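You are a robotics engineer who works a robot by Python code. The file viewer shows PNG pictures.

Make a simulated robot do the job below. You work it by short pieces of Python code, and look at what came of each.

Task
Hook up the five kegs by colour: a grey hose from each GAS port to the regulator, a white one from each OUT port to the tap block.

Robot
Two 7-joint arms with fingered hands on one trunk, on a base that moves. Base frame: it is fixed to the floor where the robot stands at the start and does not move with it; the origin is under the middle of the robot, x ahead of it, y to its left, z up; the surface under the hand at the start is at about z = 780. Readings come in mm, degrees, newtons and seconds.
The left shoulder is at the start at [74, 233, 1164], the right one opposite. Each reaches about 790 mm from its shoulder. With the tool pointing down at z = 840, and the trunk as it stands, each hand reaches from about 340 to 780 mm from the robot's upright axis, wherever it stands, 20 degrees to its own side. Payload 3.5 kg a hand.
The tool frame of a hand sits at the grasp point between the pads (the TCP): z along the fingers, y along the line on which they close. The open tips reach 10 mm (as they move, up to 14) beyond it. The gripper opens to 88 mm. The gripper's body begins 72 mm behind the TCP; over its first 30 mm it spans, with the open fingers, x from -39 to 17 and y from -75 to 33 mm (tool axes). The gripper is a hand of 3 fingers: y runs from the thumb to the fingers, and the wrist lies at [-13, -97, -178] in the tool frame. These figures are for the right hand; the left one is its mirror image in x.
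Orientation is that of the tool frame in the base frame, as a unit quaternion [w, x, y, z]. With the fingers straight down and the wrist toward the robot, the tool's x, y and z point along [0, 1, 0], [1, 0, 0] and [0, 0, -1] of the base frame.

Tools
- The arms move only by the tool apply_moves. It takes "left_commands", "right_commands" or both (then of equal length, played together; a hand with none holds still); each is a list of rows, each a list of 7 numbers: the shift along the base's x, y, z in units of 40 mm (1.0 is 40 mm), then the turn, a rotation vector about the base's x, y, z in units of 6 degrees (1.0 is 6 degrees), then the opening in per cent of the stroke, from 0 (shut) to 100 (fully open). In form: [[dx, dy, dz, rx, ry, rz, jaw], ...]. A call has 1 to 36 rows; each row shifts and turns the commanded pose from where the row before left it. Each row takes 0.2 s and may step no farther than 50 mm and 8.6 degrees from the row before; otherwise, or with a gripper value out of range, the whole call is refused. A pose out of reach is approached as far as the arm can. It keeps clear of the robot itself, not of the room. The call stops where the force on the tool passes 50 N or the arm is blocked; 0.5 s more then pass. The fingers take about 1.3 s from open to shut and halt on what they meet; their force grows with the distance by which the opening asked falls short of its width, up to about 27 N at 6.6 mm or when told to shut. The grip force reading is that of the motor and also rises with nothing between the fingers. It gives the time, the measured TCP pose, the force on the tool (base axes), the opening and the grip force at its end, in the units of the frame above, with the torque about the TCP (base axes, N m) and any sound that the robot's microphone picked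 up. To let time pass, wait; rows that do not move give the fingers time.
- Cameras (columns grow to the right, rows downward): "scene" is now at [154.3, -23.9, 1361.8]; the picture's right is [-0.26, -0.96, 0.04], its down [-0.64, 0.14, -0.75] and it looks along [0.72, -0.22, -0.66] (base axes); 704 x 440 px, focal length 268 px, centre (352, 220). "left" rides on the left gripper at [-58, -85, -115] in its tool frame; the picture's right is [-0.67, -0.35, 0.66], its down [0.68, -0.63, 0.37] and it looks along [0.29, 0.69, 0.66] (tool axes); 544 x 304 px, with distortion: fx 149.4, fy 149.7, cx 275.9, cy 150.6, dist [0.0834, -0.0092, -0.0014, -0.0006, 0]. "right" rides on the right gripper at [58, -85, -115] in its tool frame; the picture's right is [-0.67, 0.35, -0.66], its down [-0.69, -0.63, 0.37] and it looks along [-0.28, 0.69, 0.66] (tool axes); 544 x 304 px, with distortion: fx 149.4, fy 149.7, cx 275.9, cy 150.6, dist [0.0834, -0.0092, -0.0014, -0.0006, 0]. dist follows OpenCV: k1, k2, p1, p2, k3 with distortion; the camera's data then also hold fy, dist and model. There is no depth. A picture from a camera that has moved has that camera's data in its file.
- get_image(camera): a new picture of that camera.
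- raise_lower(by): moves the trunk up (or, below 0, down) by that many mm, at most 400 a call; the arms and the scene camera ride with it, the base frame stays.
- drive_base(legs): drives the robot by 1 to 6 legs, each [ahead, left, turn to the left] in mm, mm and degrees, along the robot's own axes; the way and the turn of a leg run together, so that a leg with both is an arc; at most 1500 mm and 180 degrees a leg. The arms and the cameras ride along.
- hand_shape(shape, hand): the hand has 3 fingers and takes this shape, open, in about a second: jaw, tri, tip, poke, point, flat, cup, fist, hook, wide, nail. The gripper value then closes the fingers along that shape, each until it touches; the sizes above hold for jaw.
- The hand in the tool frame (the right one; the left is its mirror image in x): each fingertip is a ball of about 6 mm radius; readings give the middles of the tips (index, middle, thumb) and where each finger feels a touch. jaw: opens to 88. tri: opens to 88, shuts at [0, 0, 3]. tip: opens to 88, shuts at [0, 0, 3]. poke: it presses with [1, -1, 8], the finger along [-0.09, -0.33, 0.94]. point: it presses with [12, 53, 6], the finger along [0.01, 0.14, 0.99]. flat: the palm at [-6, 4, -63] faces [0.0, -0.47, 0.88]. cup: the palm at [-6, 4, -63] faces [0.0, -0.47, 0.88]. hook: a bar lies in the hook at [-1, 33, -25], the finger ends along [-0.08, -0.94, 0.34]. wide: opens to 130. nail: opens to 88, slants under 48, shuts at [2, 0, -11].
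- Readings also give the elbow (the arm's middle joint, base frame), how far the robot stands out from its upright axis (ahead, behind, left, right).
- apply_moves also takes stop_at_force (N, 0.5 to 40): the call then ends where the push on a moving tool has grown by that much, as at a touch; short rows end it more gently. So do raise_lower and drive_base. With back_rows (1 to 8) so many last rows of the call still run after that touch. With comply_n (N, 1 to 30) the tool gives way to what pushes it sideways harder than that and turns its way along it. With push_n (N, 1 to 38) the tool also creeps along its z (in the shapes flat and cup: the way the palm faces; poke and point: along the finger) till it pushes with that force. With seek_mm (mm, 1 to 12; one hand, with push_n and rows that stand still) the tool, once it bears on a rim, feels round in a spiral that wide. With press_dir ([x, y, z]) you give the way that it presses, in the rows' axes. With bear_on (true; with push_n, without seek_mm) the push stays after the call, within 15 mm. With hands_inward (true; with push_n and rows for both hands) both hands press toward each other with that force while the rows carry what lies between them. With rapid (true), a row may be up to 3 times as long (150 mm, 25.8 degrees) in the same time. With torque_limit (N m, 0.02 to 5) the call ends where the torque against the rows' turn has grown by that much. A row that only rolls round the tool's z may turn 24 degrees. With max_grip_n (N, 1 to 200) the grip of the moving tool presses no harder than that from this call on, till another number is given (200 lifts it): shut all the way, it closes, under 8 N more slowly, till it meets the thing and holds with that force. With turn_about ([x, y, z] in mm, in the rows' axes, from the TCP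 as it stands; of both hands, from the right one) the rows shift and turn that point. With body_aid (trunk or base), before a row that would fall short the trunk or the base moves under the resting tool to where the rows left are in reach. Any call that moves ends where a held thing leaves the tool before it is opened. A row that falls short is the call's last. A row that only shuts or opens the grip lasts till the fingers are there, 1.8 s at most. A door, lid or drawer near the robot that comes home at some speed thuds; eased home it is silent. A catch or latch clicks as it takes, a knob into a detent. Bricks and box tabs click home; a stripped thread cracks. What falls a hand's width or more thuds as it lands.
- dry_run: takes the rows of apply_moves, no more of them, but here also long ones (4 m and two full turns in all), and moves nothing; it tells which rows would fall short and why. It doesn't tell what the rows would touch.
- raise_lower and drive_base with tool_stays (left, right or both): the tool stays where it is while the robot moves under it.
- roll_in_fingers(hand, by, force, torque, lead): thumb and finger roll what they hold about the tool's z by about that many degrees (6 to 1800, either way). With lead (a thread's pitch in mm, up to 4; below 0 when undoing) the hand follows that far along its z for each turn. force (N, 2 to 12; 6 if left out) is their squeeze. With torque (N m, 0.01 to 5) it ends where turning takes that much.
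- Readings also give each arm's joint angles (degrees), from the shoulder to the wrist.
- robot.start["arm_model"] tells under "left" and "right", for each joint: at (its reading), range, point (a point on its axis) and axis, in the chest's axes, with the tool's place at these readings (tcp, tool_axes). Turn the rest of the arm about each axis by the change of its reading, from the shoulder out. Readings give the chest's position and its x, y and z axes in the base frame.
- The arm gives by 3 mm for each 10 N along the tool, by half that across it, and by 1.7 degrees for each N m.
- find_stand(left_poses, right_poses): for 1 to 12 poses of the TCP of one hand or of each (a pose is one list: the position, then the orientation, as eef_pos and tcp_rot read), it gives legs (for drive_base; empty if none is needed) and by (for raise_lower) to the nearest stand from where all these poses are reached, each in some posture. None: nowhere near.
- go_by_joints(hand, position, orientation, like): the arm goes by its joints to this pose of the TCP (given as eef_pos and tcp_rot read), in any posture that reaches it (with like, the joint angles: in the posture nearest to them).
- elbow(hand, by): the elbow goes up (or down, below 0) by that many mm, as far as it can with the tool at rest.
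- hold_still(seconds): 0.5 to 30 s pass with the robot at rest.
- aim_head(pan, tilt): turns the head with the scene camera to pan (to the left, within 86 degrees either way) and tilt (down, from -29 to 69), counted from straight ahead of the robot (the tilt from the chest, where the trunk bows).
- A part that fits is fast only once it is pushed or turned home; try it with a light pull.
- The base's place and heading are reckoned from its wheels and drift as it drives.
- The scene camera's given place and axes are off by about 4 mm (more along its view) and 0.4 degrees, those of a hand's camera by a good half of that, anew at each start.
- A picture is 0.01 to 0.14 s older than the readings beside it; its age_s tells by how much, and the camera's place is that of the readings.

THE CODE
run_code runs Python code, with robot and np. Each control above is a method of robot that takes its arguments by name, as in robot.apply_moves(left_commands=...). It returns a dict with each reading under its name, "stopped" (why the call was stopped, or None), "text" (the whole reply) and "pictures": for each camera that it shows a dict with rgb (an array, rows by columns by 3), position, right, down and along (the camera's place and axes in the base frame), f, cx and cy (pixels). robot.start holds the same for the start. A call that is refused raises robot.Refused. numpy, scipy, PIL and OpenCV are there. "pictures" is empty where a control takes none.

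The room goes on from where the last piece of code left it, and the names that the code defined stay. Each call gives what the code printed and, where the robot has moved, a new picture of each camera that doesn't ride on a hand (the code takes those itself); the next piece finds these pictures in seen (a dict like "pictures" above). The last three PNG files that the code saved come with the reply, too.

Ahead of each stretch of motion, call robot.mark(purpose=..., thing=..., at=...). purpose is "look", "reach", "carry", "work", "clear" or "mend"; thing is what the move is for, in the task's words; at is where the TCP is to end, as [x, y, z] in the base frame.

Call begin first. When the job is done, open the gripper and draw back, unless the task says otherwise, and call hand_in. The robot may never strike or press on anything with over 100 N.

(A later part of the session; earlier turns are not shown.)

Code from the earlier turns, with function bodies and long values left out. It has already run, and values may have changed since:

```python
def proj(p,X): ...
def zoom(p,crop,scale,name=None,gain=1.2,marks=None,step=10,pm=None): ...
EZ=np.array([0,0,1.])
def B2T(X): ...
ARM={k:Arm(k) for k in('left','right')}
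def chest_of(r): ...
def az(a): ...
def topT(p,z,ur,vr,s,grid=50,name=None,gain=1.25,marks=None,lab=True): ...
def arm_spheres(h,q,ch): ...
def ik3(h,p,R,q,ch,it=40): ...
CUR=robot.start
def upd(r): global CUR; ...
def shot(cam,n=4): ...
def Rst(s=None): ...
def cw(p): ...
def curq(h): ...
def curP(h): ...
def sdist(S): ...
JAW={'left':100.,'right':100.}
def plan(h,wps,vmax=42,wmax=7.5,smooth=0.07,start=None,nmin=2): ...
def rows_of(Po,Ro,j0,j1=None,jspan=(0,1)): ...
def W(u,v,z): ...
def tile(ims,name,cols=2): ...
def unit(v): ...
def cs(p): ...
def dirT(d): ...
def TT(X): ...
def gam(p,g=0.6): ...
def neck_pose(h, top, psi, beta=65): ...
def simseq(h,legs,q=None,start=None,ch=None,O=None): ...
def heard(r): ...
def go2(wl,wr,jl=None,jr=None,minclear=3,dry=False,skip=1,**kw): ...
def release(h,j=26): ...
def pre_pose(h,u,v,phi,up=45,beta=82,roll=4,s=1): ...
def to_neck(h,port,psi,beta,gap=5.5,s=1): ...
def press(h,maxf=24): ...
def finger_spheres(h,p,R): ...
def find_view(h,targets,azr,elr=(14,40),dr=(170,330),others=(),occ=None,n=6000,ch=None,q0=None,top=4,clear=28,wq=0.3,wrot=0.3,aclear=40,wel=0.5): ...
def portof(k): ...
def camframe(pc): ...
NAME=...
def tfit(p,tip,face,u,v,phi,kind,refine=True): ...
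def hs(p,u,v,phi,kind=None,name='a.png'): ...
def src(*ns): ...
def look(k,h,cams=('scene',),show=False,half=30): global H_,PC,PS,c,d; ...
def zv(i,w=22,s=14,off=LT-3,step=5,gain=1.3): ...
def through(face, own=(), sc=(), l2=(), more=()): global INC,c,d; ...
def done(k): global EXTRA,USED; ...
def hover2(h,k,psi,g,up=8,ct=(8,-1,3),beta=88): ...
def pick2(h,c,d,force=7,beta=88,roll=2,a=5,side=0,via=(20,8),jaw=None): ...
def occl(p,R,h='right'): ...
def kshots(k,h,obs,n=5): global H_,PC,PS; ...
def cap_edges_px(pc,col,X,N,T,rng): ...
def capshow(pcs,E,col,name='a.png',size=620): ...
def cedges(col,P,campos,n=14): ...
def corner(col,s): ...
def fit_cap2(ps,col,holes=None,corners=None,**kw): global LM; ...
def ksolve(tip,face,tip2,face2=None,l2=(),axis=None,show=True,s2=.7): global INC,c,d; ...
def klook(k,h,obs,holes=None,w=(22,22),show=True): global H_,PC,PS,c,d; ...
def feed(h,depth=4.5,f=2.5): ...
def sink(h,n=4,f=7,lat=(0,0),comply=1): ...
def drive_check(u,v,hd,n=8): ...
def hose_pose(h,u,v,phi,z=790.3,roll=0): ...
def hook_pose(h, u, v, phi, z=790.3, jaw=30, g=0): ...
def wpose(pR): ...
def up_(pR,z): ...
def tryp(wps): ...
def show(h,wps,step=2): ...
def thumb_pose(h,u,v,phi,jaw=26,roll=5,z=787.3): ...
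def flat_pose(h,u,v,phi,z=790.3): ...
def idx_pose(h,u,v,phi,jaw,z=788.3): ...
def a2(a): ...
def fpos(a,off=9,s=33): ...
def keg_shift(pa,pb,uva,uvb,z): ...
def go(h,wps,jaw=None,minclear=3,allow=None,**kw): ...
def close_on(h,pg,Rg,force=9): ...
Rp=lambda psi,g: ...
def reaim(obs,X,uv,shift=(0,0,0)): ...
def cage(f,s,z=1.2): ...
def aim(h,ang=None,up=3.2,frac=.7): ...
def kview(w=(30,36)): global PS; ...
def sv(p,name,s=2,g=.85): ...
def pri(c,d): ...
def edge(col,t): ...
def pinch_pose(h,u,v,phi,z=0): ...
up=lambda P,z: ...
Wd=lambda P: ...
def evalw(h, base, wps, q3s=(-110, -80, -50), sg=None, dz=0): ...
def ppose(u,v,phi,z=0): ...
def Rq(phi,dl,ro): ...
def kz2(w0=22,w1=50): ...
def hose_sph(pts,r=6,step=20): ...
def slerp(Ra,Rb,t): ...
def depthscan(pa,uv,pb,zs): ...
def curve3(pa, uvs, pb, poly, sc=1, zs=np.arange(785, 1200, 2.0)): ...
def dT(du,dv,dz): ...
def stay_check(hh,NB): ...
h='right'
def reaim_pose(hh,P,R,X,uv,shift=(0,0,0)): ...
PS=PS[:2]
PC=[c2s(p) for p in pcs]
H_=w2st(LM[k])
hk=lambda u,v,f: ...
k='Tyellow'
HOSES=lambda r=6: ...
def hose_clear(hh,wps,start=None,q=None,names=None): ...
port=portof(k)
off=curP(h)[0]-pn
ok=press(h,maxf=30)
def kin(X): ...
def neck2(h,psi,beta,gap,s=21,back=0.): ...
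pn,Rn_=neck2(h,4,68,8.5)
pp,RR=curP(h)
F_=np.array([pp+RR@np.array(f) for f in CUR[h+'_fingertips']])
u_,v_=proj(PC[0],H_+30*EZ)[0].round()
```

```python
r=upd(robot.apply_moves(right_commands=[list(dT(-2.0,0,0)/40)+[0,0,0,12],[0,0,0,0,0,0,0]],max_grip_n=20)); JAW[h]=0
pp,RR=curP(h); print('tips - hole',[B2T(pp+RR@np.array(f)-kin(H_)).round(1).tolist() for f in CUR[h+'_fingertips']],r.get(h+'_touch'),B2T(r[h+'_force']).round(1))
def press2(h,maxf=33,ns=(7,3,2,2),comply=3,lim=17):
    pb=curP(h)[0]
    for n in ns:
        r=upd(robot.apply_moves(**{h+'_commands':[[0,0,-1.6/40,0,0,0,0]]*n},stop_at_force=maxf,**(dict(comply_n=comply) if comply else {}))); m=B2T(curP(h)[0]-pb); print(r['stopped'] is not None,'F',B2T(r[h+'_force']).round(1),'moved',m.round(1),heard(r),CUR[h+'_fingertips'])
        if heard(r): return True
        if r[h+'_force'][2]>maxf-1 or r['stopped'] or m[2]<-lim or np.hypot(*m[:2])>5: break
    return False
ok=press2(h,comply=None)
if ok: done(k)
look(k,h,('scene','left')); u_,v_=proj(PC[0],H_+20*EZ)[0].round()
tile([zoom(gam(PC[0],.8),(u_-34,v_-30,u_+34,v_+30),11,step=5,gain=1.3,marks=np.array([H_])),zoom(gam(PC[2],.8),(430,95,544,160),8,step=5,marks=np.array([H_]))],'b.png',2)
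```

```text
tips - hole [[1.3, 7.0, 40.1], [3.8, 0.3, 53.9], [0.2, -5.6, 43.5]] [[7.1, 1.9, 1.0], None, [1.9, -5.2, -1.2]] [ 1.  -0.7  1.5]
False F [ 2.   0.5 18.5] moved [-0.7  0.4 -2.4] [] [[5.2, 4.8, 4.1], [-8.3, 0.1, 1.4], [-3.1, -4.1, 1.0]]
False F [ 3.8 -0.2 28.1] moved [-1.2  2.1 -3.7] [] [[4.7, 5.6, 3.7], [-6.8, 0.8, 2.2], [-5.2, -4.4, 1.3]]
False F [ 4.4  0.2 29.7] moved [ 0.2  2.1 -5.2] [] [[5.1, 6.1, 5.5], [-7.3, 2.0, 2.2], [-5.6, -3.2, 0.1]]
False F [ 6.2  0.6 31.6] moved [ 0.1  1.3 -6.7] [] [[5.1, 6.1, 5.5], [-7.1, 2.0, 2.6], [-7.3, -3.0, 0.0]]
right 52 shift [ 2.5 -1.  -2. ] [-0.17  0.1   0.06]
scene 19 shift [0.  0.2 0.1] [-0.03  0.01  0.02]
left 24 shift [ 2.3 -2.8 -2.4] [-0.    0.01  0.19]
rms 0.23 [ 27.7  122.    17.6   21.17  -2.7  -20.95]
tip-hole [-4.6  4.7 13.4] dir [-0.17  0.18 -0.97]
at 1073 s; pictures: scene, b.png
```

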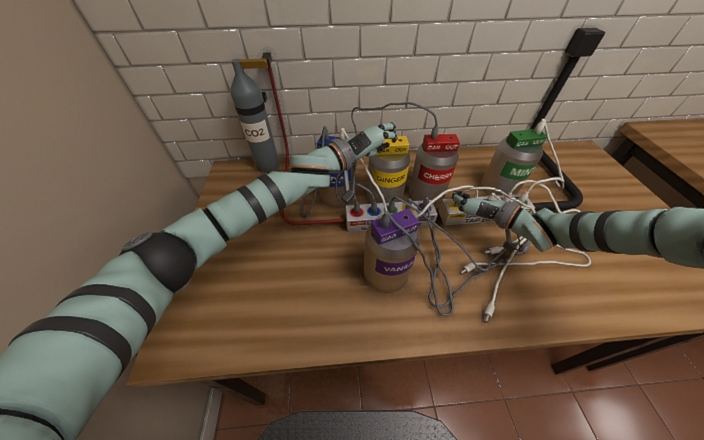

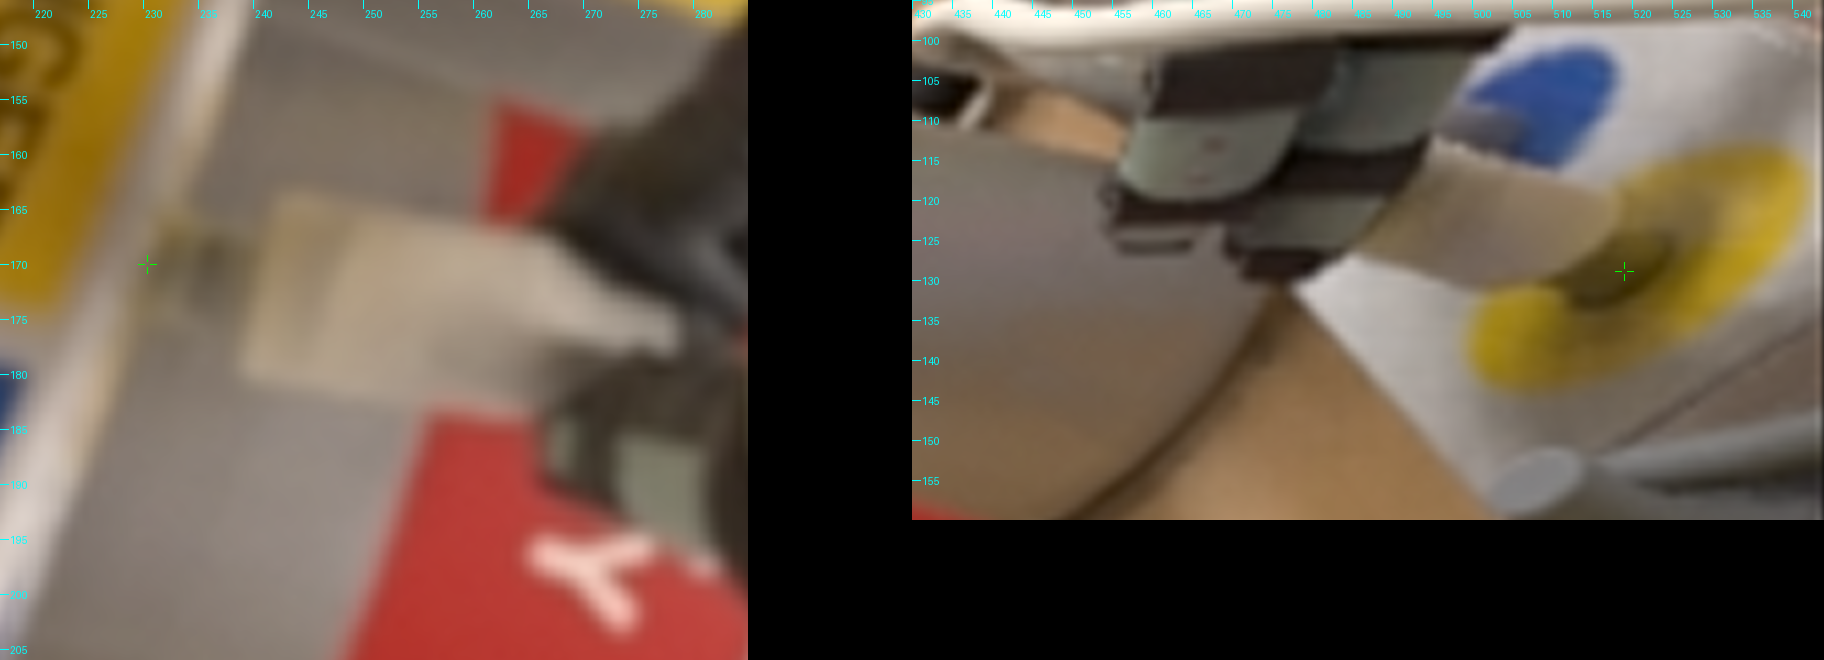

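```python
f=np.array(CUR[h+'_force']); rel=np.r_[f[:2]*.15,f[2]*.3]
r=upd(robot.apply_moves(right_commands=[list(rel/120)+[0,0,0,0]]*2+[list(rel/120)+[0,0,0,12],[0,0,0,0,0,0,17]])); JAW[h]=17
tgt=pn+dT(-5.2,0,-1)
for i in range(2):
    off=curP(h)[0]-tgt; print(B2T(off).round(1))
    if np.linalg.norm(off)>1.2: r=upd(robot.apply_moves(right_commands=[list(-off/80)+[0,0,0,17]]*2))
r=upd(robot.apply_moves(right_commands=[[0,0,0,0,0,0,0]],max_grip_n=18)); JAW[h]=0
pp,RR=curP(h); print('tips - hole',[B2T(pp+RR@np.array(f)-kin(H_)).round(1).tolist() for f in CUR[h+'_fingertips']],CUR[h+'_fingertips'],r.get(h+'_touch'),B2T(r[h+'_force']).round(1))
look(k,h,('scene','left')); u_,v_=proj(PC[0],H_+20*EZ)[0].round(); mk=np.array([H_,H_+21.5*EZ,H_+45.5*EZ])
tile([zoom(gam(PC[0],.8),(u_-34,v_-30,u_+34,v_+30),11,step=5,gain=1.3,marks=mk),zoom(gam(PC[2],.8),(430,95,544,160),8,step=5,marks=mk)],'b.png',2)
```

```text
[  5.7   0.4 -12.2]
[-0.6 -0.9  1.4]
tips - hole [[-6.9, 4.5, 38.7], [-0.9, -0.1, 51.4], [-5.1, -13.4, 40.9]] [[5.4, 1.7, 3.2], [-9.3, 0.6, 3.7], [-1.5, -15.0, 3.0]] [[5.7, -1.4, 6.2], None, [1.0, -10.6, 4.6]] [0.2 0.2 2.4]
right 53 shift [ 2.9 -1.1 -1.3] [-0.15  0.1   0.02]
scene 16 shift [ 0.7 -1.  -0.6] [ 0.04 -0.02  0.  ]
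left 28 shift [ 2.2 -4.6 -1.7] [ 0.   -0.02  0.17]
rms 0.26 [ 27.7  122.    17.6   21.17  -2.7  -20.95]
tip-hole [-11.5   2.7  21.1] dir [-0.19  0.17 -0.97]
at 1078 s; pictures: scene, b.png
```

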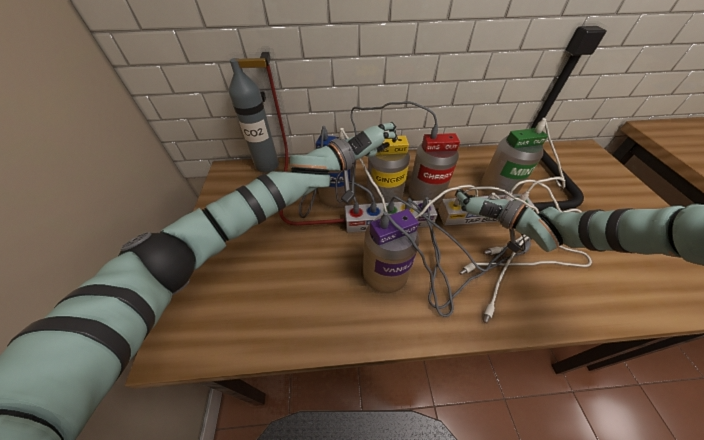

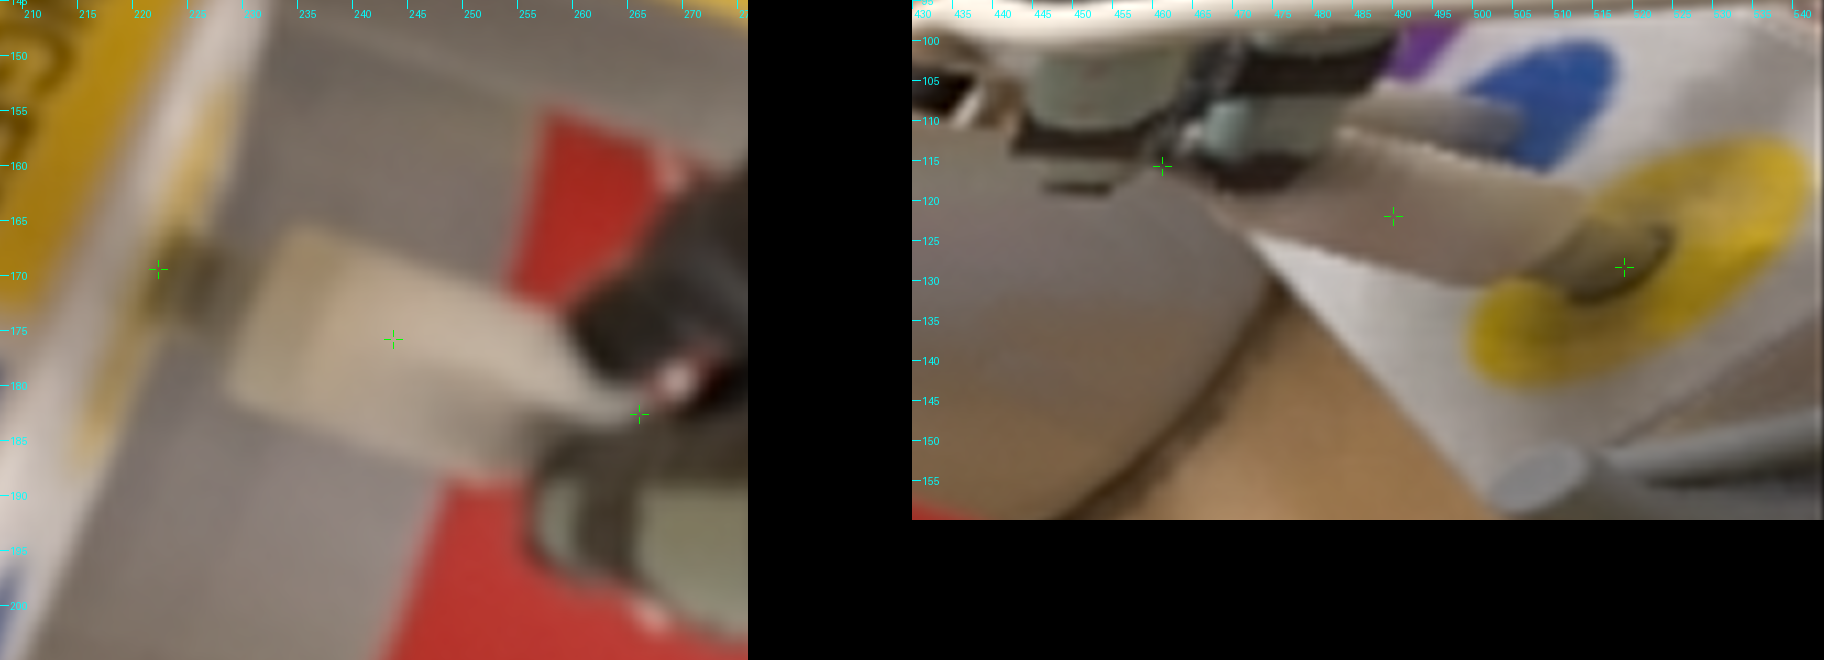

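```python
r=upd(robot.apply_moves(right_commands=[list(dT(.8,3.3,-1.5)/80)+[0,0,0,0]]*2,max_grip_n=20)); print(B2T(r[h+'_force']).round(1),CUR[h+'_fingertips'],r.get(h+'_touch'))
ok=press2(h,maxf=34,ns=(7,3,2,2,2),comply=1.5)
if ok: done(k)
look(k,h,('scene','left')); u_,v_=proj(PC[0],H_+20*EZ)[0].round()
tile([zoom(gam(PC[0],.8),(u_-34,v_-30,u_+34,v_+30),11,step=5,gain=1.3,marks=mk),zoom(gam(PC[2],.8),(430,95,544,160),8,step=5,marks=mk)],'b.png',2)
```

```text
[-0.8 -0.4  3.3] [[5.2, 0.2, 2.5], [-9.3, 0.6, 3.7], [-0.5, -13.0, 2.9]] [[5.6, -1.8, 5.1], None, [0.9, -9.7, 4.1]]
False F [-0.9 -0.5  8.7] moved [-0.4  1.2 -8.6] ['heard: snap'] [[5.2, 0.2, 2.5], [-9.3, 2.3, 4.0], [-2.0, -13.5, 3.5]]
right 52 shift [ 2.8 -1.  -1.6] [-0.17  0.09  0.09]
scene 32 shift [ 0.5 -1.1 -0.5] [ 0.05 -0.05 -0.04]
left 27 shift [ 2.5 -3.8 -1.5] [-0.02  0.02  0.09]
rms 0.28 [ 27.7  122.    17.6   21.17  -2.7  -20.95]
tip-hole [-10.9   5.9  11.3] dir [-0.18  0.17 -0.97]
at 1080 s; pictures: scene, b.png
```

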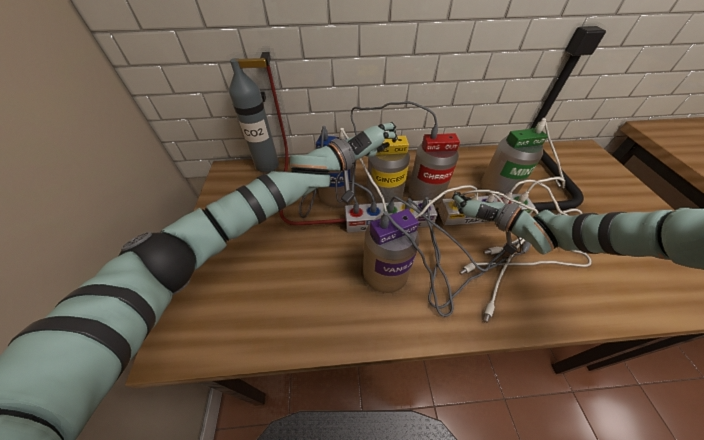

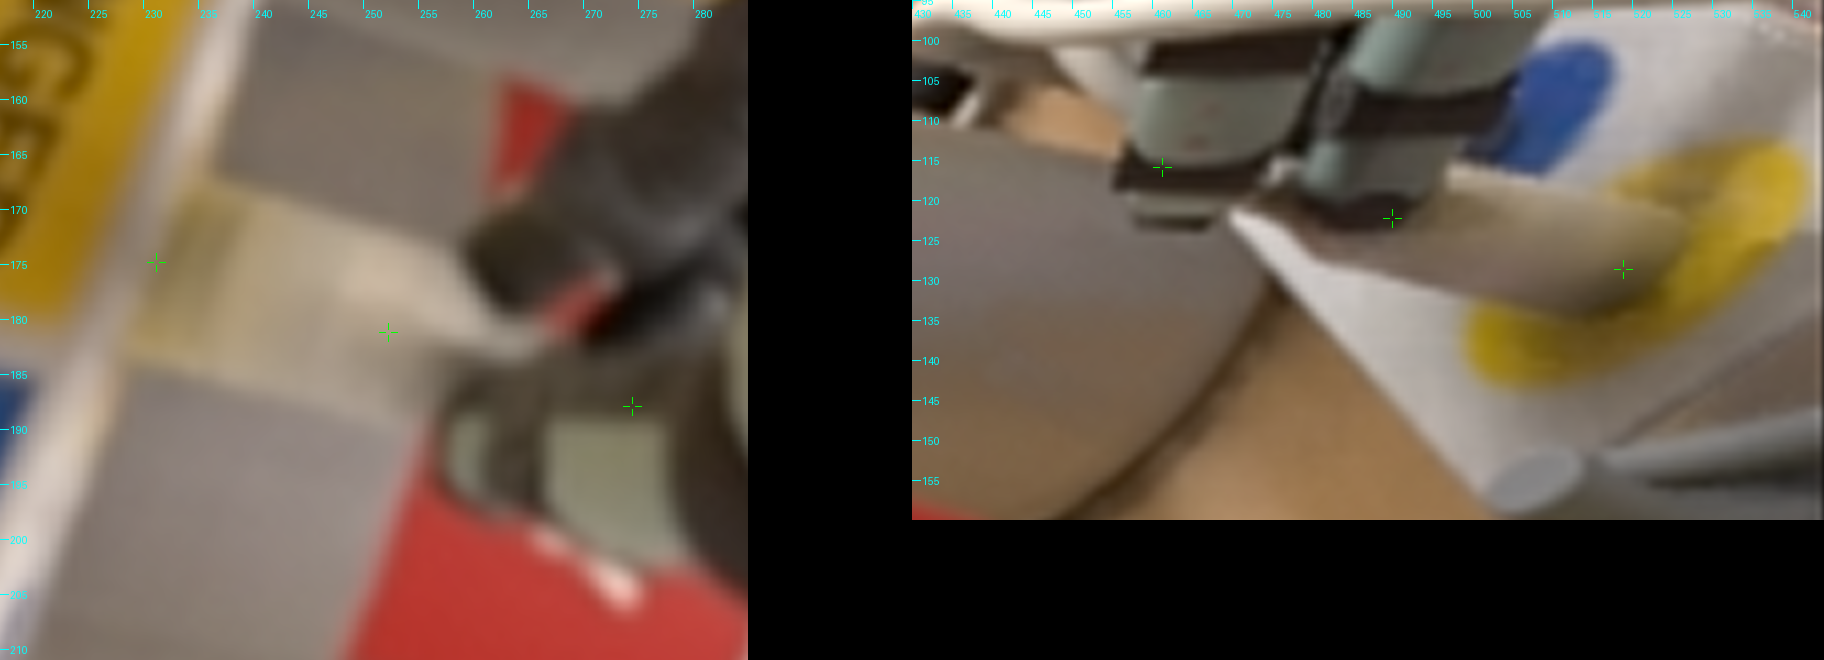

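```python
ps=shot('scene',6); topT(cw(ps),786,(370,780),(-260,330),3,50,'b.png'); zoom(gam(cs(ps),.85),(380,110,620,340),5.5,name='a.png',gain=1.05,step=10)
```

```text
at 1080 s; pictures: b.png, a.png
```

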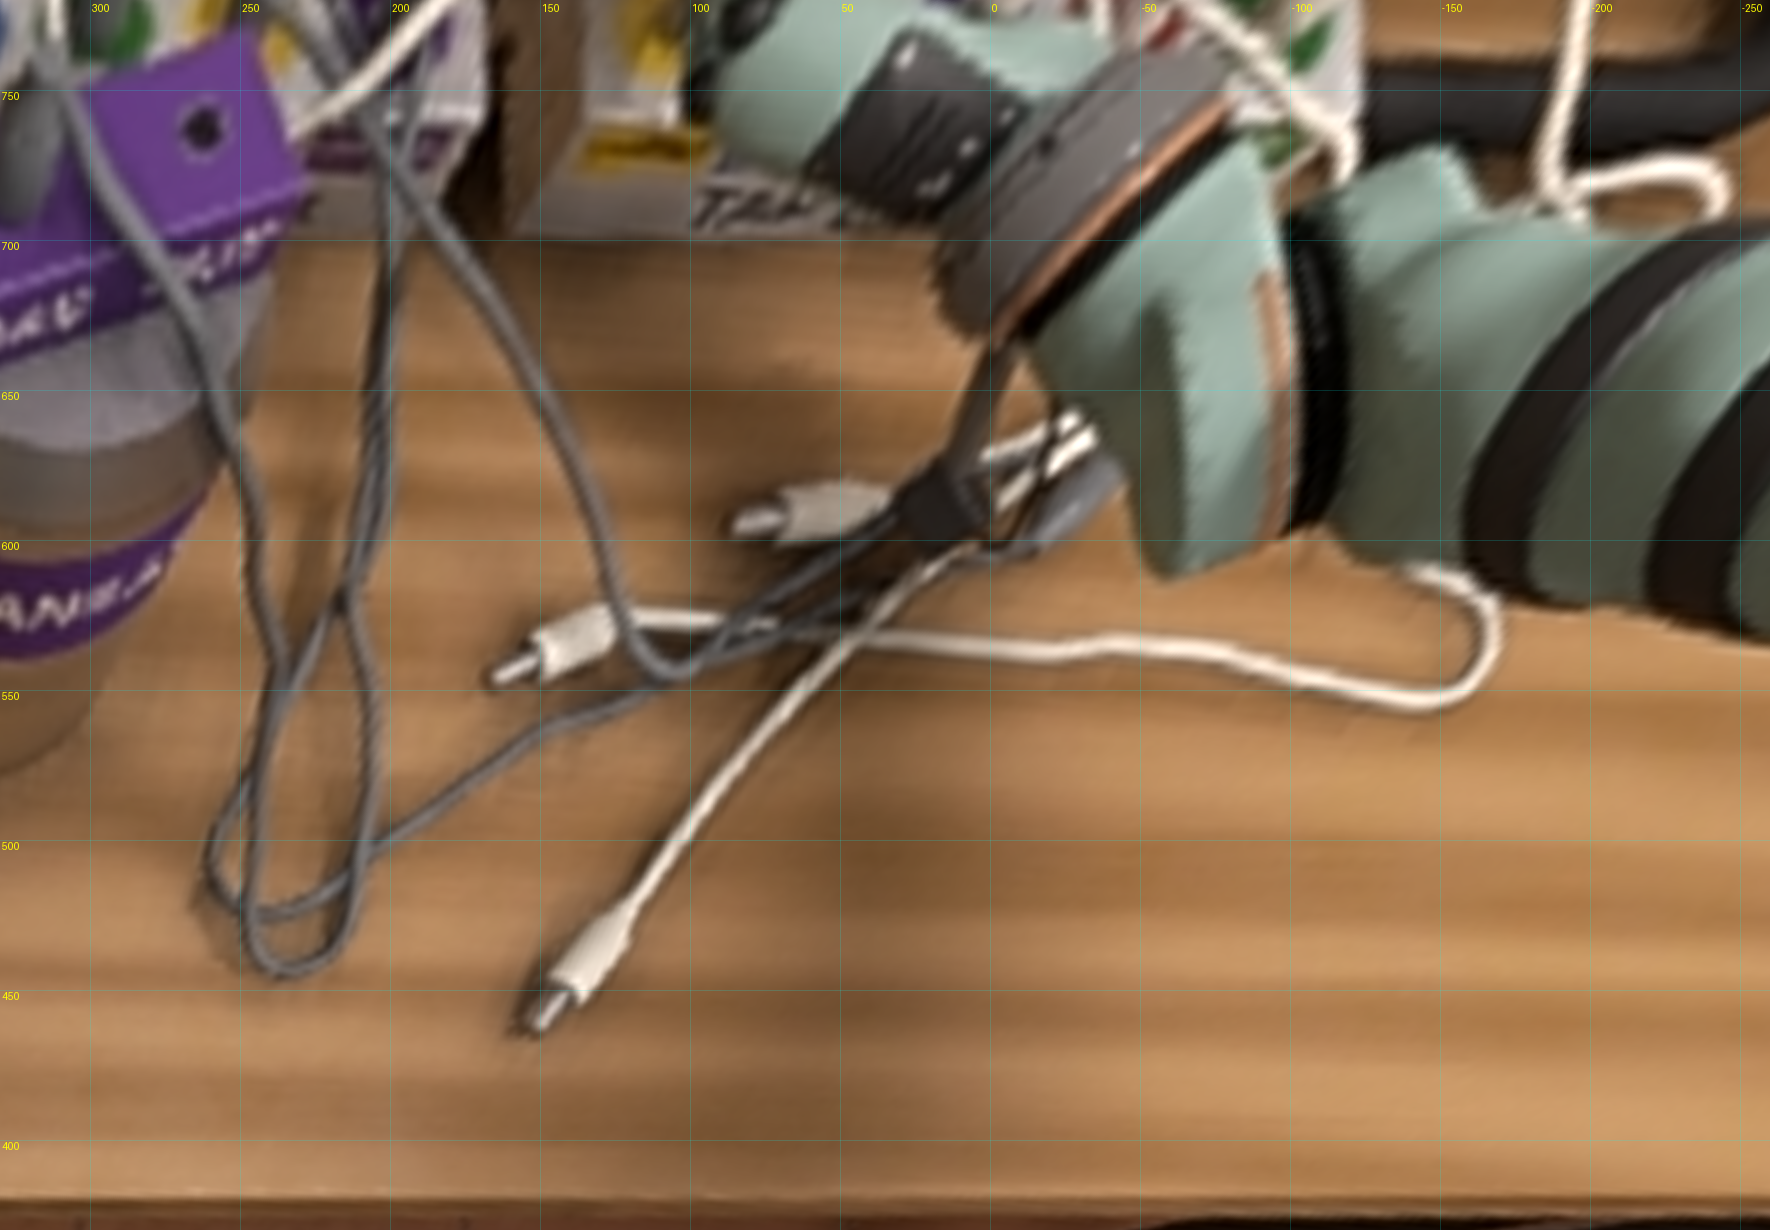

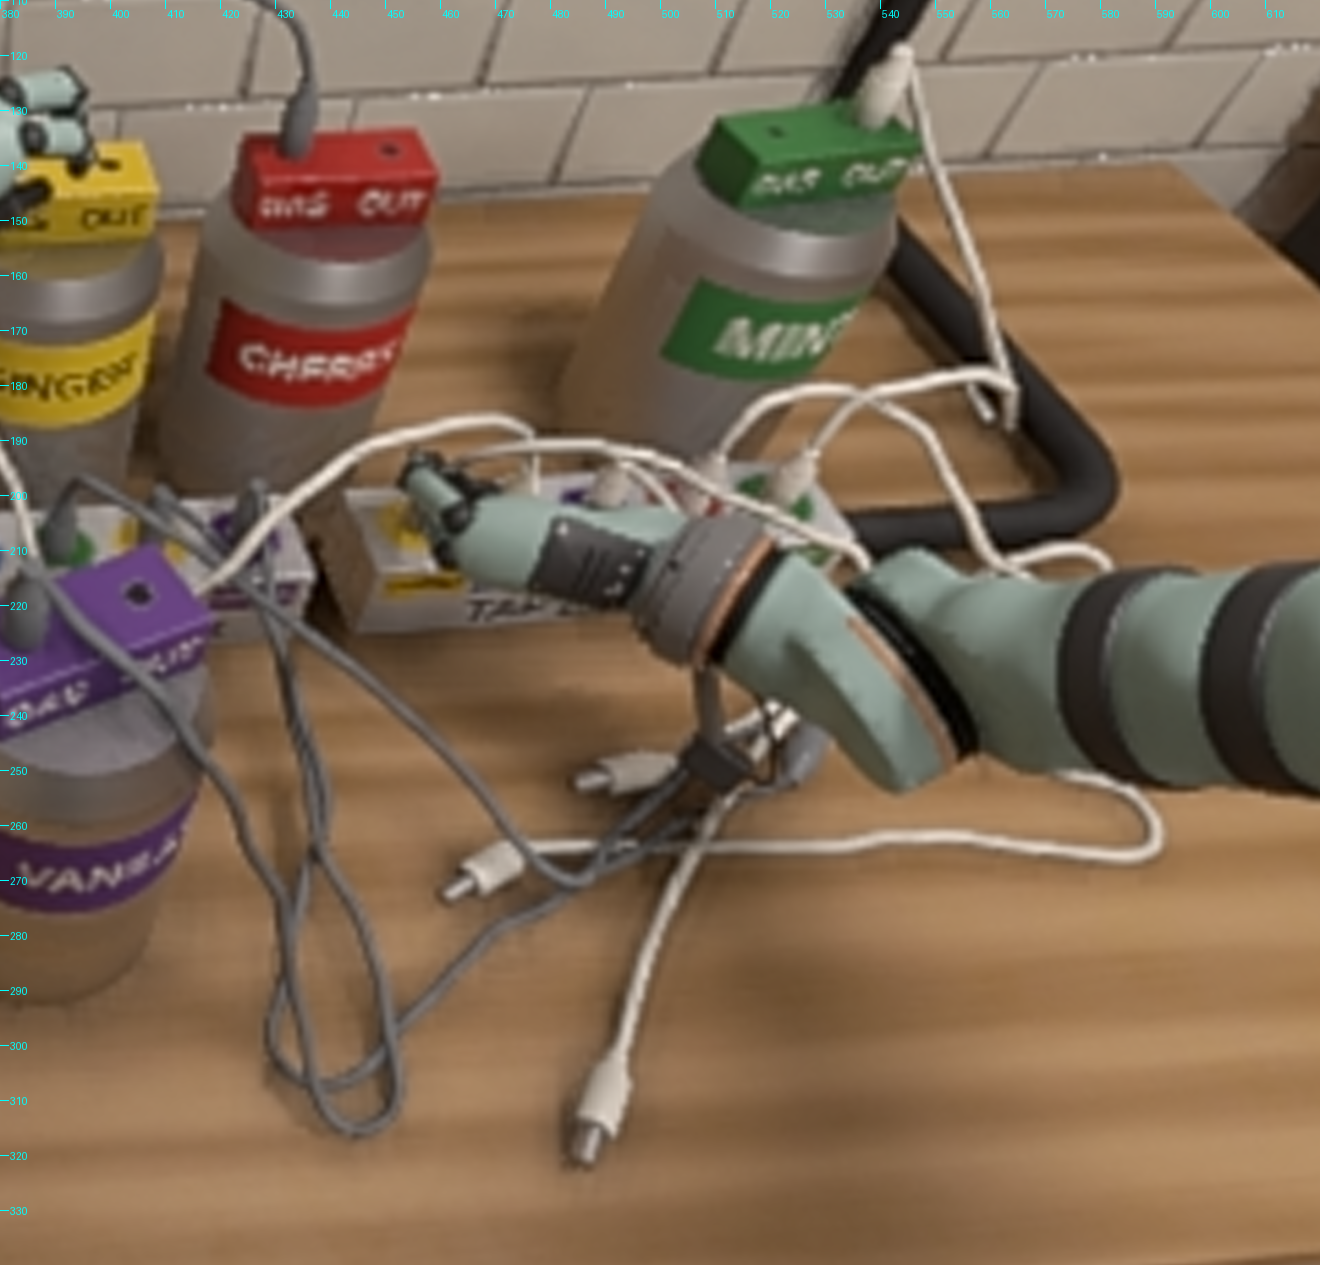

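```python
k='Oyellow'; Hy=portof(k); ch=chest_of(CUR); C_,CR_=ch; pp,RR=curP(h)
pre=pre_pose(h,460,133,138,up=26,beta=88,roll=2); pg=pre[0]-26*EZ; Rg=pre[1]
bz=RR[:,2].copy(); bz[2]=-.45; bz=unit(bz)
wr=[(pp+8*EZ-bz*42,RR),(W(600,115,925),slerp(RR,pre[1],.45)),(W(490,128,850),slerp(RR,pre[1],.92)),pre]
hv=hover2(h,k,2,82,ct=(4,-1.5,3),up=9)
wc=[(pg+28*EZ,Rg),(W(560,115,890),Rq(125,6,15)),(W(680,150,1010),Rq(108,18,45)),(W(775,225,1068),Rq(97,48,70)),(W(822,270,1052),Rq(93,74,78)),hv]
simseq(h,[('to',wr),('down',[(pg,Rg)]),('carry',wc)],start=(pp+5*EZ,RR)); hose_clear(h,wr+[(pg,Rg)]+wc)
q,er=ARM[h].ik(CR_.T@(hv[0]-C_),CR_.T@hv[1],np.array([80,49,-80,71,-5,5,5.]),30,margin=5); S,_=arm_spheres(h,q,ch); O=occl(*hv,h)
Og=np.vstack([O,HOSES(3),hose_sph([(844,427,975),(844,427,1012)],r=8,step=5),hose_sph([(859,471,975),(859,471,1012)],r=8,step=5)])
vs=find_view('left',[Hy+2*EZ,Hy+12*EZ],(70,130),elr=(12,26),dr=(110,260),others=[np.vstack([S,finger_spheres(h,*hv)]),HOSES()],occ=[Og,Og],aclear=24,top=8,n=14000,clear=24,wrot=.2,wq=.2)
```

```text
to 13 {'qend': array([ 103.,   84., -145.,  120.,  -88.,   -8.,  170.]), 'err': 0.018, 'marg': 2, 'clear': (32, 'post14', 2)}
down 2 {'qend': array([  93.,   83., -137.,  117.,  -90.,   -8.,  170.]), 'err': 0.014, 'marg': 2, 'clear': (20, 'table', 2)}
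carry 21 {'qend': array([ 111.,   36., -145.,   68.,  -56.,  -52.,  135.]), 'err': 0.012, 'marg': 2, 'clear': (-10, 'other arm', -1)}
right {'W4': (5, 0), 'G3': (43, 1), 'G2': (69, 0), 'G1': (39, 0), 'G4': (21, 28), 'G5': (140, 31)}
378 found
tcp [ 904.  386. 1074.] cam [ 760.  408. 1025.] az 122 el 16 L 155 rot 32 sc 3.30 [ 73.   6. -16.  42. -23.  -3.  21.] [506.  26.]
tcp [ 909.  401. 1078.] cam [ 776.  452. 1022.] az 110 el 13 L 187 rot 24 sc 2.42 [ 78.  16. -36.  35. -10.  15.  18.] [474.  20.]
tcp [ 894.  365. 1082.] cam [ 759.  411. 1026.] az 122 el 16 L 159 rot 21 sc 2.46 [ 77.  10. -27.  35.  -9.  15.  16.] [501. 102.]
tcp [ 897.  347. 1092.] cam [ 771.  406. 1028.] az 118 el 18 L 150 rot 25 sc 2.42 [ 83.   8. -31.  25. -14.  21.  10.] [490.  67.]
tcp [ 890.  358. 1076.] cam [ 754.  389. 1013.] az 128 el 13 L 141 rot 33 sc 2.38 [ 72.   0.  -9.  42. -31.   3.  10.] [460.  68.]
tcp [ 897.  448. 1086.] cam [ 760.  496. 1038.] az 110 el 14 L 236 rot 22 sc 2.10 [ 74.  28. -43.  52.  -2.   6.  30.] [490.  22.]
tcp [ 866.  482. 1058.] cam [ 714.  492. 1042.] az 121 el 14 L 252 rot 35 sc 2.26 [ 62.  28. -32.  74.   6. -26.  42.] [498.  34.]
tcp [ 868.  448. 1084.] cam [ 727.  498. 1051.] az 117 el 16 L 254 rot 50 sc 2.28 [ 66.  23. -33.  48.  14.  26.  47.] [522. 280.]
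at 1080 s; pictures: none, as the robot has not moved
```

```python
ob=reaim_pose('left',vs[2][1],vs[2][2],Hy+7*EZ,(478,95),shift=(-6,10,4)); pl_,Rl_=curP('left'); print(TT(ob[0]))
wl=[(W(815,355,1070),slerp(Rl_,ob[1],.5)),ob]
simseq('left',[('l',wl)]); hose_clear('left',wl)
Po,Ro=plan(h,wr+[(pg,Rg)],vmax=30); print(robot.dry_run(right_commands=rows_of(Po,Ro,0,26))['text'])
for q3 in (-110,-90,-70):
    q0=curq(h).copy(); qq,ok=ik3(h,pp,RR,np.r_[q0[:2],q3,q0[3:]],ch); print(qq.round(0),ok); 
    if ok: simseq(h,[('to',wr),('down',[(pg,Rg)])],q=qq)
```

```text
[ 889.9  373.6 1079.4]
l 6 {'qend': array([ 75.,  14., -33.,  42.,  -8.,   7.,  24.]), 'err': 0.0, 'marg': 37, 'clear': (43, 'post13', 3)}
left {'W4': (40, 0), 'G3': (130, 0), 'G2': (146, 0), 'G1': (87, 0), 'G4': (41, 6), 'G5': (59, 6)}
right hand would fall short: row 11 (row 11: joint 3, 7 at its end (1 is at the shoulder); short by 18.0 mm and 5.0 degrees; another posture of the arm reaches the last pose; with body_aid the robot looks for a place from which the rows are in reach)
right fingertips at the last pose, as now bent (base frame): [[472.0, -45.0, 784.0], [479.0, -57.0, 783.0], [463.0, -58.0, 784.0]]
[  75.   63. -110.   74.  -97.  -50.  150.] True
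to 13 {'qend': array([ 103.,   84., -145.,  120.,  -88.,   -8.,  170.]), 'err': 0.018, 'marg': 2, 'clear': (30, 'post14', 2)}
down 2 {'qend': array([  93.,   83., -137.,  117.,  -90.,   -8.,  170.]), 'err': 0.014, 'marg': 2, 'clear': (20, 'table', 2)}
[  64.   64.  -90.   74. -116.  -40.  155.] True
to 13 {'qend': array([ 103.,   84., -145.,  120.,  -88.,   -8.,  170.]), 'err': 0.018, 'marg': 2, 'clear': (30, 'post14', 2)}
down 2 {'qend': array([  93.,   83., -137.,  117.,  -90.,   -8.,  170.]), 'err': 0.014, 'marg': 2, 'clear': (20, 'table', 2)}
[  52.   63.  -70.   74. -140.  -33.  166.] True
to 13 {'qend': array([ 103.,   84., -145.,  120.,  -88.,   -8.,  170.]), 'err': 0.018, 'marg': 2, 'clear': (30, 'post14', 2)}
down 2 {'qend': array([  93.,   83., -137.,  117.,  -90.,   -8.,  170.]), 'err': 0.014, 'marg': 2, 'clear': (20, 'table', 2)}
at 1080 s; pictures: scene
```

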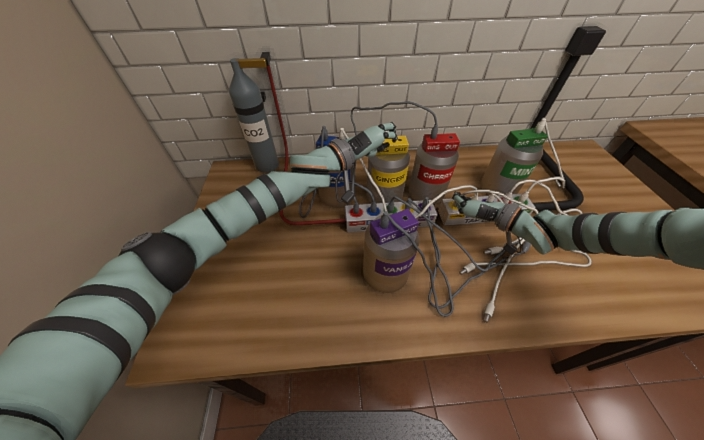

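```python
wr=[(pp+8*EZ-bz*42,RR),(W(610,118,925),Rq(97,35,45)),(W(515,126,865),Rq(106,4,8)),pre]
simseq(h,[('to',wr),('down',[(pg,Rg)]),('carry',wc)],start=(pp+5*EZ,RR)); show(h,wr+[(pg,Rg)]+wc,3)
Po,Ro=plan(h,wr+[(pg,Rg)],vmax=30); print(robot.dry_run(right_commands=rows_of(Po,Ro,0,26))['text'])
```

```text
to 19 {'qend': array([  94.,   88., -133.,  119.,   12.,    4.,   61.]), 'err': 0.0, 'marg': 13, 'clear': (33, 'post14', 2)}
down 2 {'qend': array([  83.,   87., -123.,  116.,   13.,    3.,   59.]), 'err': 0.0, 'marg': 19, 'clear': (21, 'table', 2)}
carry 21 {'qend': array([ 62.,  38., -40.,  68., -79.,  21.,  43.]), 'err': 0.0, 'marg': 20, 'clear': (-10, 'other arm', -1)}
0 [724. 136. 865.] [  78.   62. -115.   74.  -93.  -53.  150.] 0.0 (19, 'post14', 2) elbow [ 368.   -1. 1130.]
3 [668. 130. 900.] [  76.   76. -110.   98.  -75.  -48.  130.] 0.0 (64, 'table', 9) elbow [ 316.  -42. 1158.]
6 [634. 123. 914.] [  71.   81. -103.  115.  -41.  -57.  115.] 0.0 (84, 'table', 9) elbow [ 288.  -57. 1160.]
9 [593. 120. 914.] [  70.   85. -100.  127.  -14.  -65.  112.] 0.0 (119, 'table', 9) elbow [ 270.  -64. 1171.]
12 [547. 123. 885.] [  76.   91. -104.  131.    3.  -49.  105.] 0.0 (106, 'table', 2) elbow [ 251.  -68. 1197.]
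15 [499. 128. 851.] [  82.   94. -113.  128.   16.  -23.   84.] 0.0 (79, 'table', 2) elbow [ 240.  -69. 1211.]
18 [467. 132. 814.] [  91.   89. -129.  119.   12.    3.   62.] 0.0 (44, 'table', 2) elbow [ 267.  -60. 1215.]
21 [562. 120. 894.] [ 75.  94. -98. 118.  15.  -6.  67.] 0.0 (118, 'table', 2) elbow [ 237.  -71. 1205.]
24 [645. 140. 975.] [ 51.  86. -59. 117.  -1. -22.  84.] 0.0 (139, 'red', 0) elbow [ 245.  -73. 1151.]
27 [ 717.  179. 1032.] [ 53.  71. -53. 110. -15. -32.  81.] 0.0 (97, 'purple', 9) elbow [ 297.  -46. 1101.]
30 [ 774.  225. 1063.] [ 59.  58. -54.  97. -36. -29.  74.] 0.0 (77, 'purple', 9) elbow [ 350.   -4. 1074.]
33 [ 815.  263. 1053.] [ 67.  51. -62.  84. -52. -21.  66.] 0.0 (62, 'post11', 2) elbow [ 389.   33. 1082.]
36 [ 838.  282. 1020.] [ 61.  38. -40.  70. -80.  19.  46.] 0.0 (37, 'yellow', 1) elbow [ 398.   75. 1035.]
37 [ 839.  283. 1016.] [ 62.  38. -39.  68. -80.  21.  43.] 0.0 (33, 'yellow', 1) elbow [ 400.   78. 1036.]
every row is in reach
right fingertips at the last pose, as now bent (base frame): [[472.0, -45.0, 784.0], [480.0, -57.0, 783.0], [463.0, -58.0, 783.0]]
at 1080 s; pictures: scene
```

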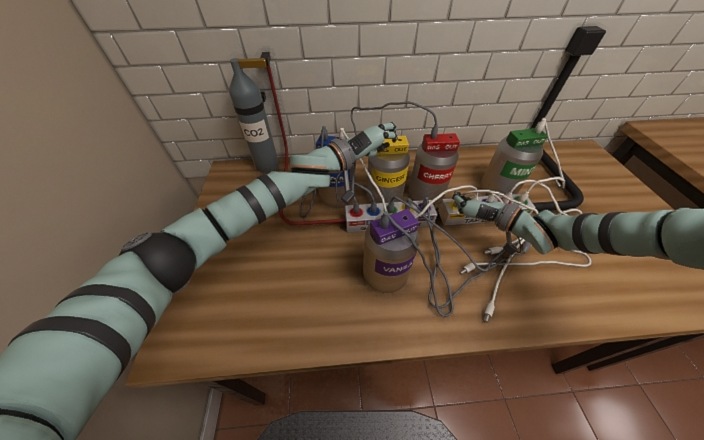

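```python
robot.mark(purpose='clear',thing='white plug in the yellow port of the tap block',at=[float(x) for x in wr[1][0]])
release('right',25); pp,RR=curP(h); wr[0]=(pp+2*EZ-bz*42,RR)
robot.mark(purpose='reach',thing='white hose plug for the OUT port of the yellow keg',at=[float(x) for x in pg])
r=go2(wl,wr,jr=26,vmax=30,skip=2)
pr=shot('right',5); hs(pr,460,133,138); sv(shot('left',3),'b.png',2)
```

```text
20 rows (43, 'post13', 3, 'left', 16) 0 [ 75.  14. -33.  44.  -7.   6.  24.] [  95.   89. -134.  120.   13.    4.   61.] 
t 1085.7 stop=None | T [ 889.4  371.3 1078.5] F [-0.9  0.6  0.1] w 6.6 gf 0.0 q [ 75  14 -33  44  -7   6  23] || left joints allow a turn about the tool's z of: [50.0, -30.0] ; right joints allow a turn about the tool's z of: [100.0, -250.0]
t 1085.7 stop=None | T [462.1 134.5 817.3] F [-0.1 -0.8  0.5] w 21.9 gf 0.0 q [  94   89 -133  120   13    3   60] || left joints allow a turn about the tool's z of: [50.0, -30.0] ; right joints allow a turn about the tool's z of: [100.0, -250.0]
at 1086 s; pictures: scene, a.png, b.png
```

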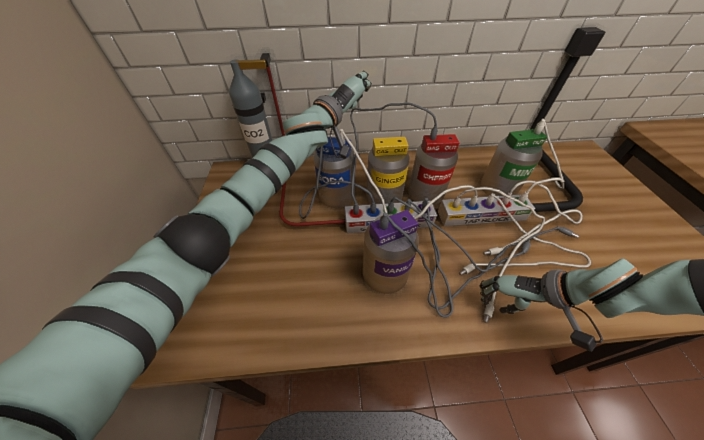

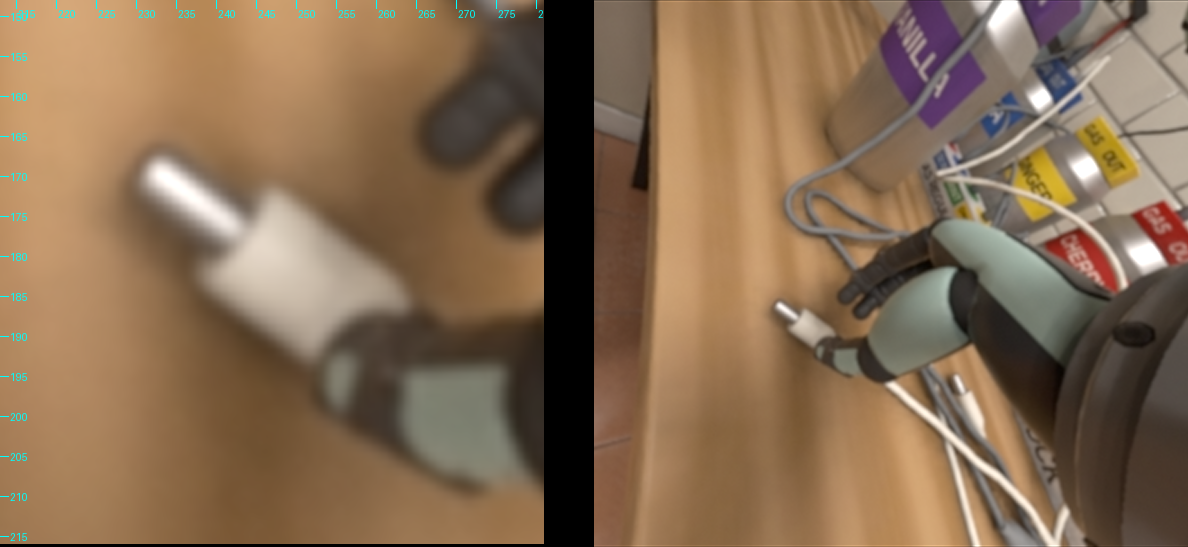

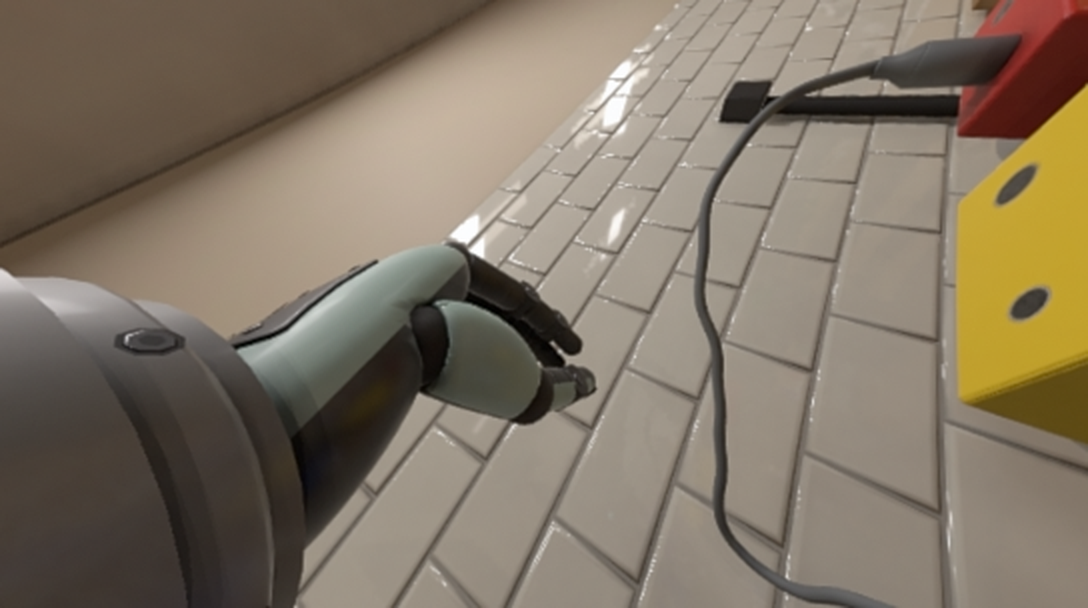

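```python
c,d=tfit(pr,(231.8,168.4),(242.6,177),460,133,138,'w',refine=False); ph=dirT(d)[0]
assert abs(ph-140)<9 and np.linalg.norm(TT(c)[:2]-[460,133])<7
pg,Rg=pick2(h,c,d,a=6,via=(15,7),force=9)
F_=np.array(CUR[h+'_fingertips']); print(CUR.get(h+'_touch'))
assert F_[0,1]-F_[2,1]>21 and F_[1,1]-F_[2,1]>19.5
wc[0]=(pg+28*EZ,Rg)
robot.mark(purpose='carry',thing='white hose plug to the OUT port of the yellow keg',at=[float(x) for x in hv[0]])
r=go(h,wc,vmax=26,max_grip_n=13)
print(CUR[h+'_fingertips'],CUR.get(h+'_touch'))
kshots(k,h,'left',3); PS=PS[:2]; kz2(50,70)
```

```text
res [-0.5 -0.4  0.6  0.4]
[459.2 135.9 787.8] (139.8, 0.0)
t 1086.8 stop=None | T [459.2 132.4 796.3] F [-1.1 -0.3 -1. ] w 21.9 gf 0.0 q [  85   87 -126  117   13    4   57] || right joints allow a turn about the tool's z of: [110.0, -250.0]
t 1088.4 stop=stopped in row 6 (right hand): the force on the tool changed by as much as was asked; the commanded pose now lies on the row's line, as far along as the tool got | T [462.2 131.9 791.4] F [ 0.5  0.5 -0.1] w 22.0 gf 0.1 q [  85   86 -126  116   13    4   57] || right joints allow a turn about the tool's z of: [110.0, -250.0] ; stopped in row 6 (right hand): the force on the tool changed by as much as was asked; the commanded pose now lies on the row's line, as far along as the tool got
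off [-0.37 -1.67  0.93]
t 1090.0 stop=None | T [461.8 132.3 791.3] F [ 0.2 -0.   2.6] w 8.2 gf 9.1 q [  85   86 -126  116   13    4   57] || left_mean force: [0.17, 0.05, -0.3] ; right_mean force: [-0.97, -0.87, 3.46] ; right_touch: [[6.5, 5.3, 3.2], [-8.5, 4.8, 3.1], [1.5, -10.5, 5.5]] ; right joints allow a turn about the tool's z of: [110.0, -250.0]
off [-0.73 -1.27  0.83] [[5.7, 9.3, 4.2], [-9.2, 8.8, 3.3], [-0.4, -12.5, 3.5]]
[[6.5, 5.3, 3.2], [-8.5, 4.8, 3.1], [1.5, -10.5, 5.5]]
t 1095.8 stop=None | T [ 840.5  283.4 1014.7] F [-0.1 -1.1  0. ] w 7.5 gf 12.7 q [ 62  38 -41  68 -77  21  42] || right_touch: [[4.1, 5.8, 2.4], [-8.5, 5.0, 2.7], [-2.1, -8.8, 2.4]] ; right joints allow a turn about the tool's z of: [90.0, -200.0]
[[4.6, 9.0, 3.0], [-8.7, 8.9, 4.9], [-0.7, -12.1, 2.3]] [[4.1, 5.8, 2.4], [-8.5, 5.0, 2.7], [-2.1, -8.8, 2.4]]
at 1098 s; pictures: scene, a.png
```

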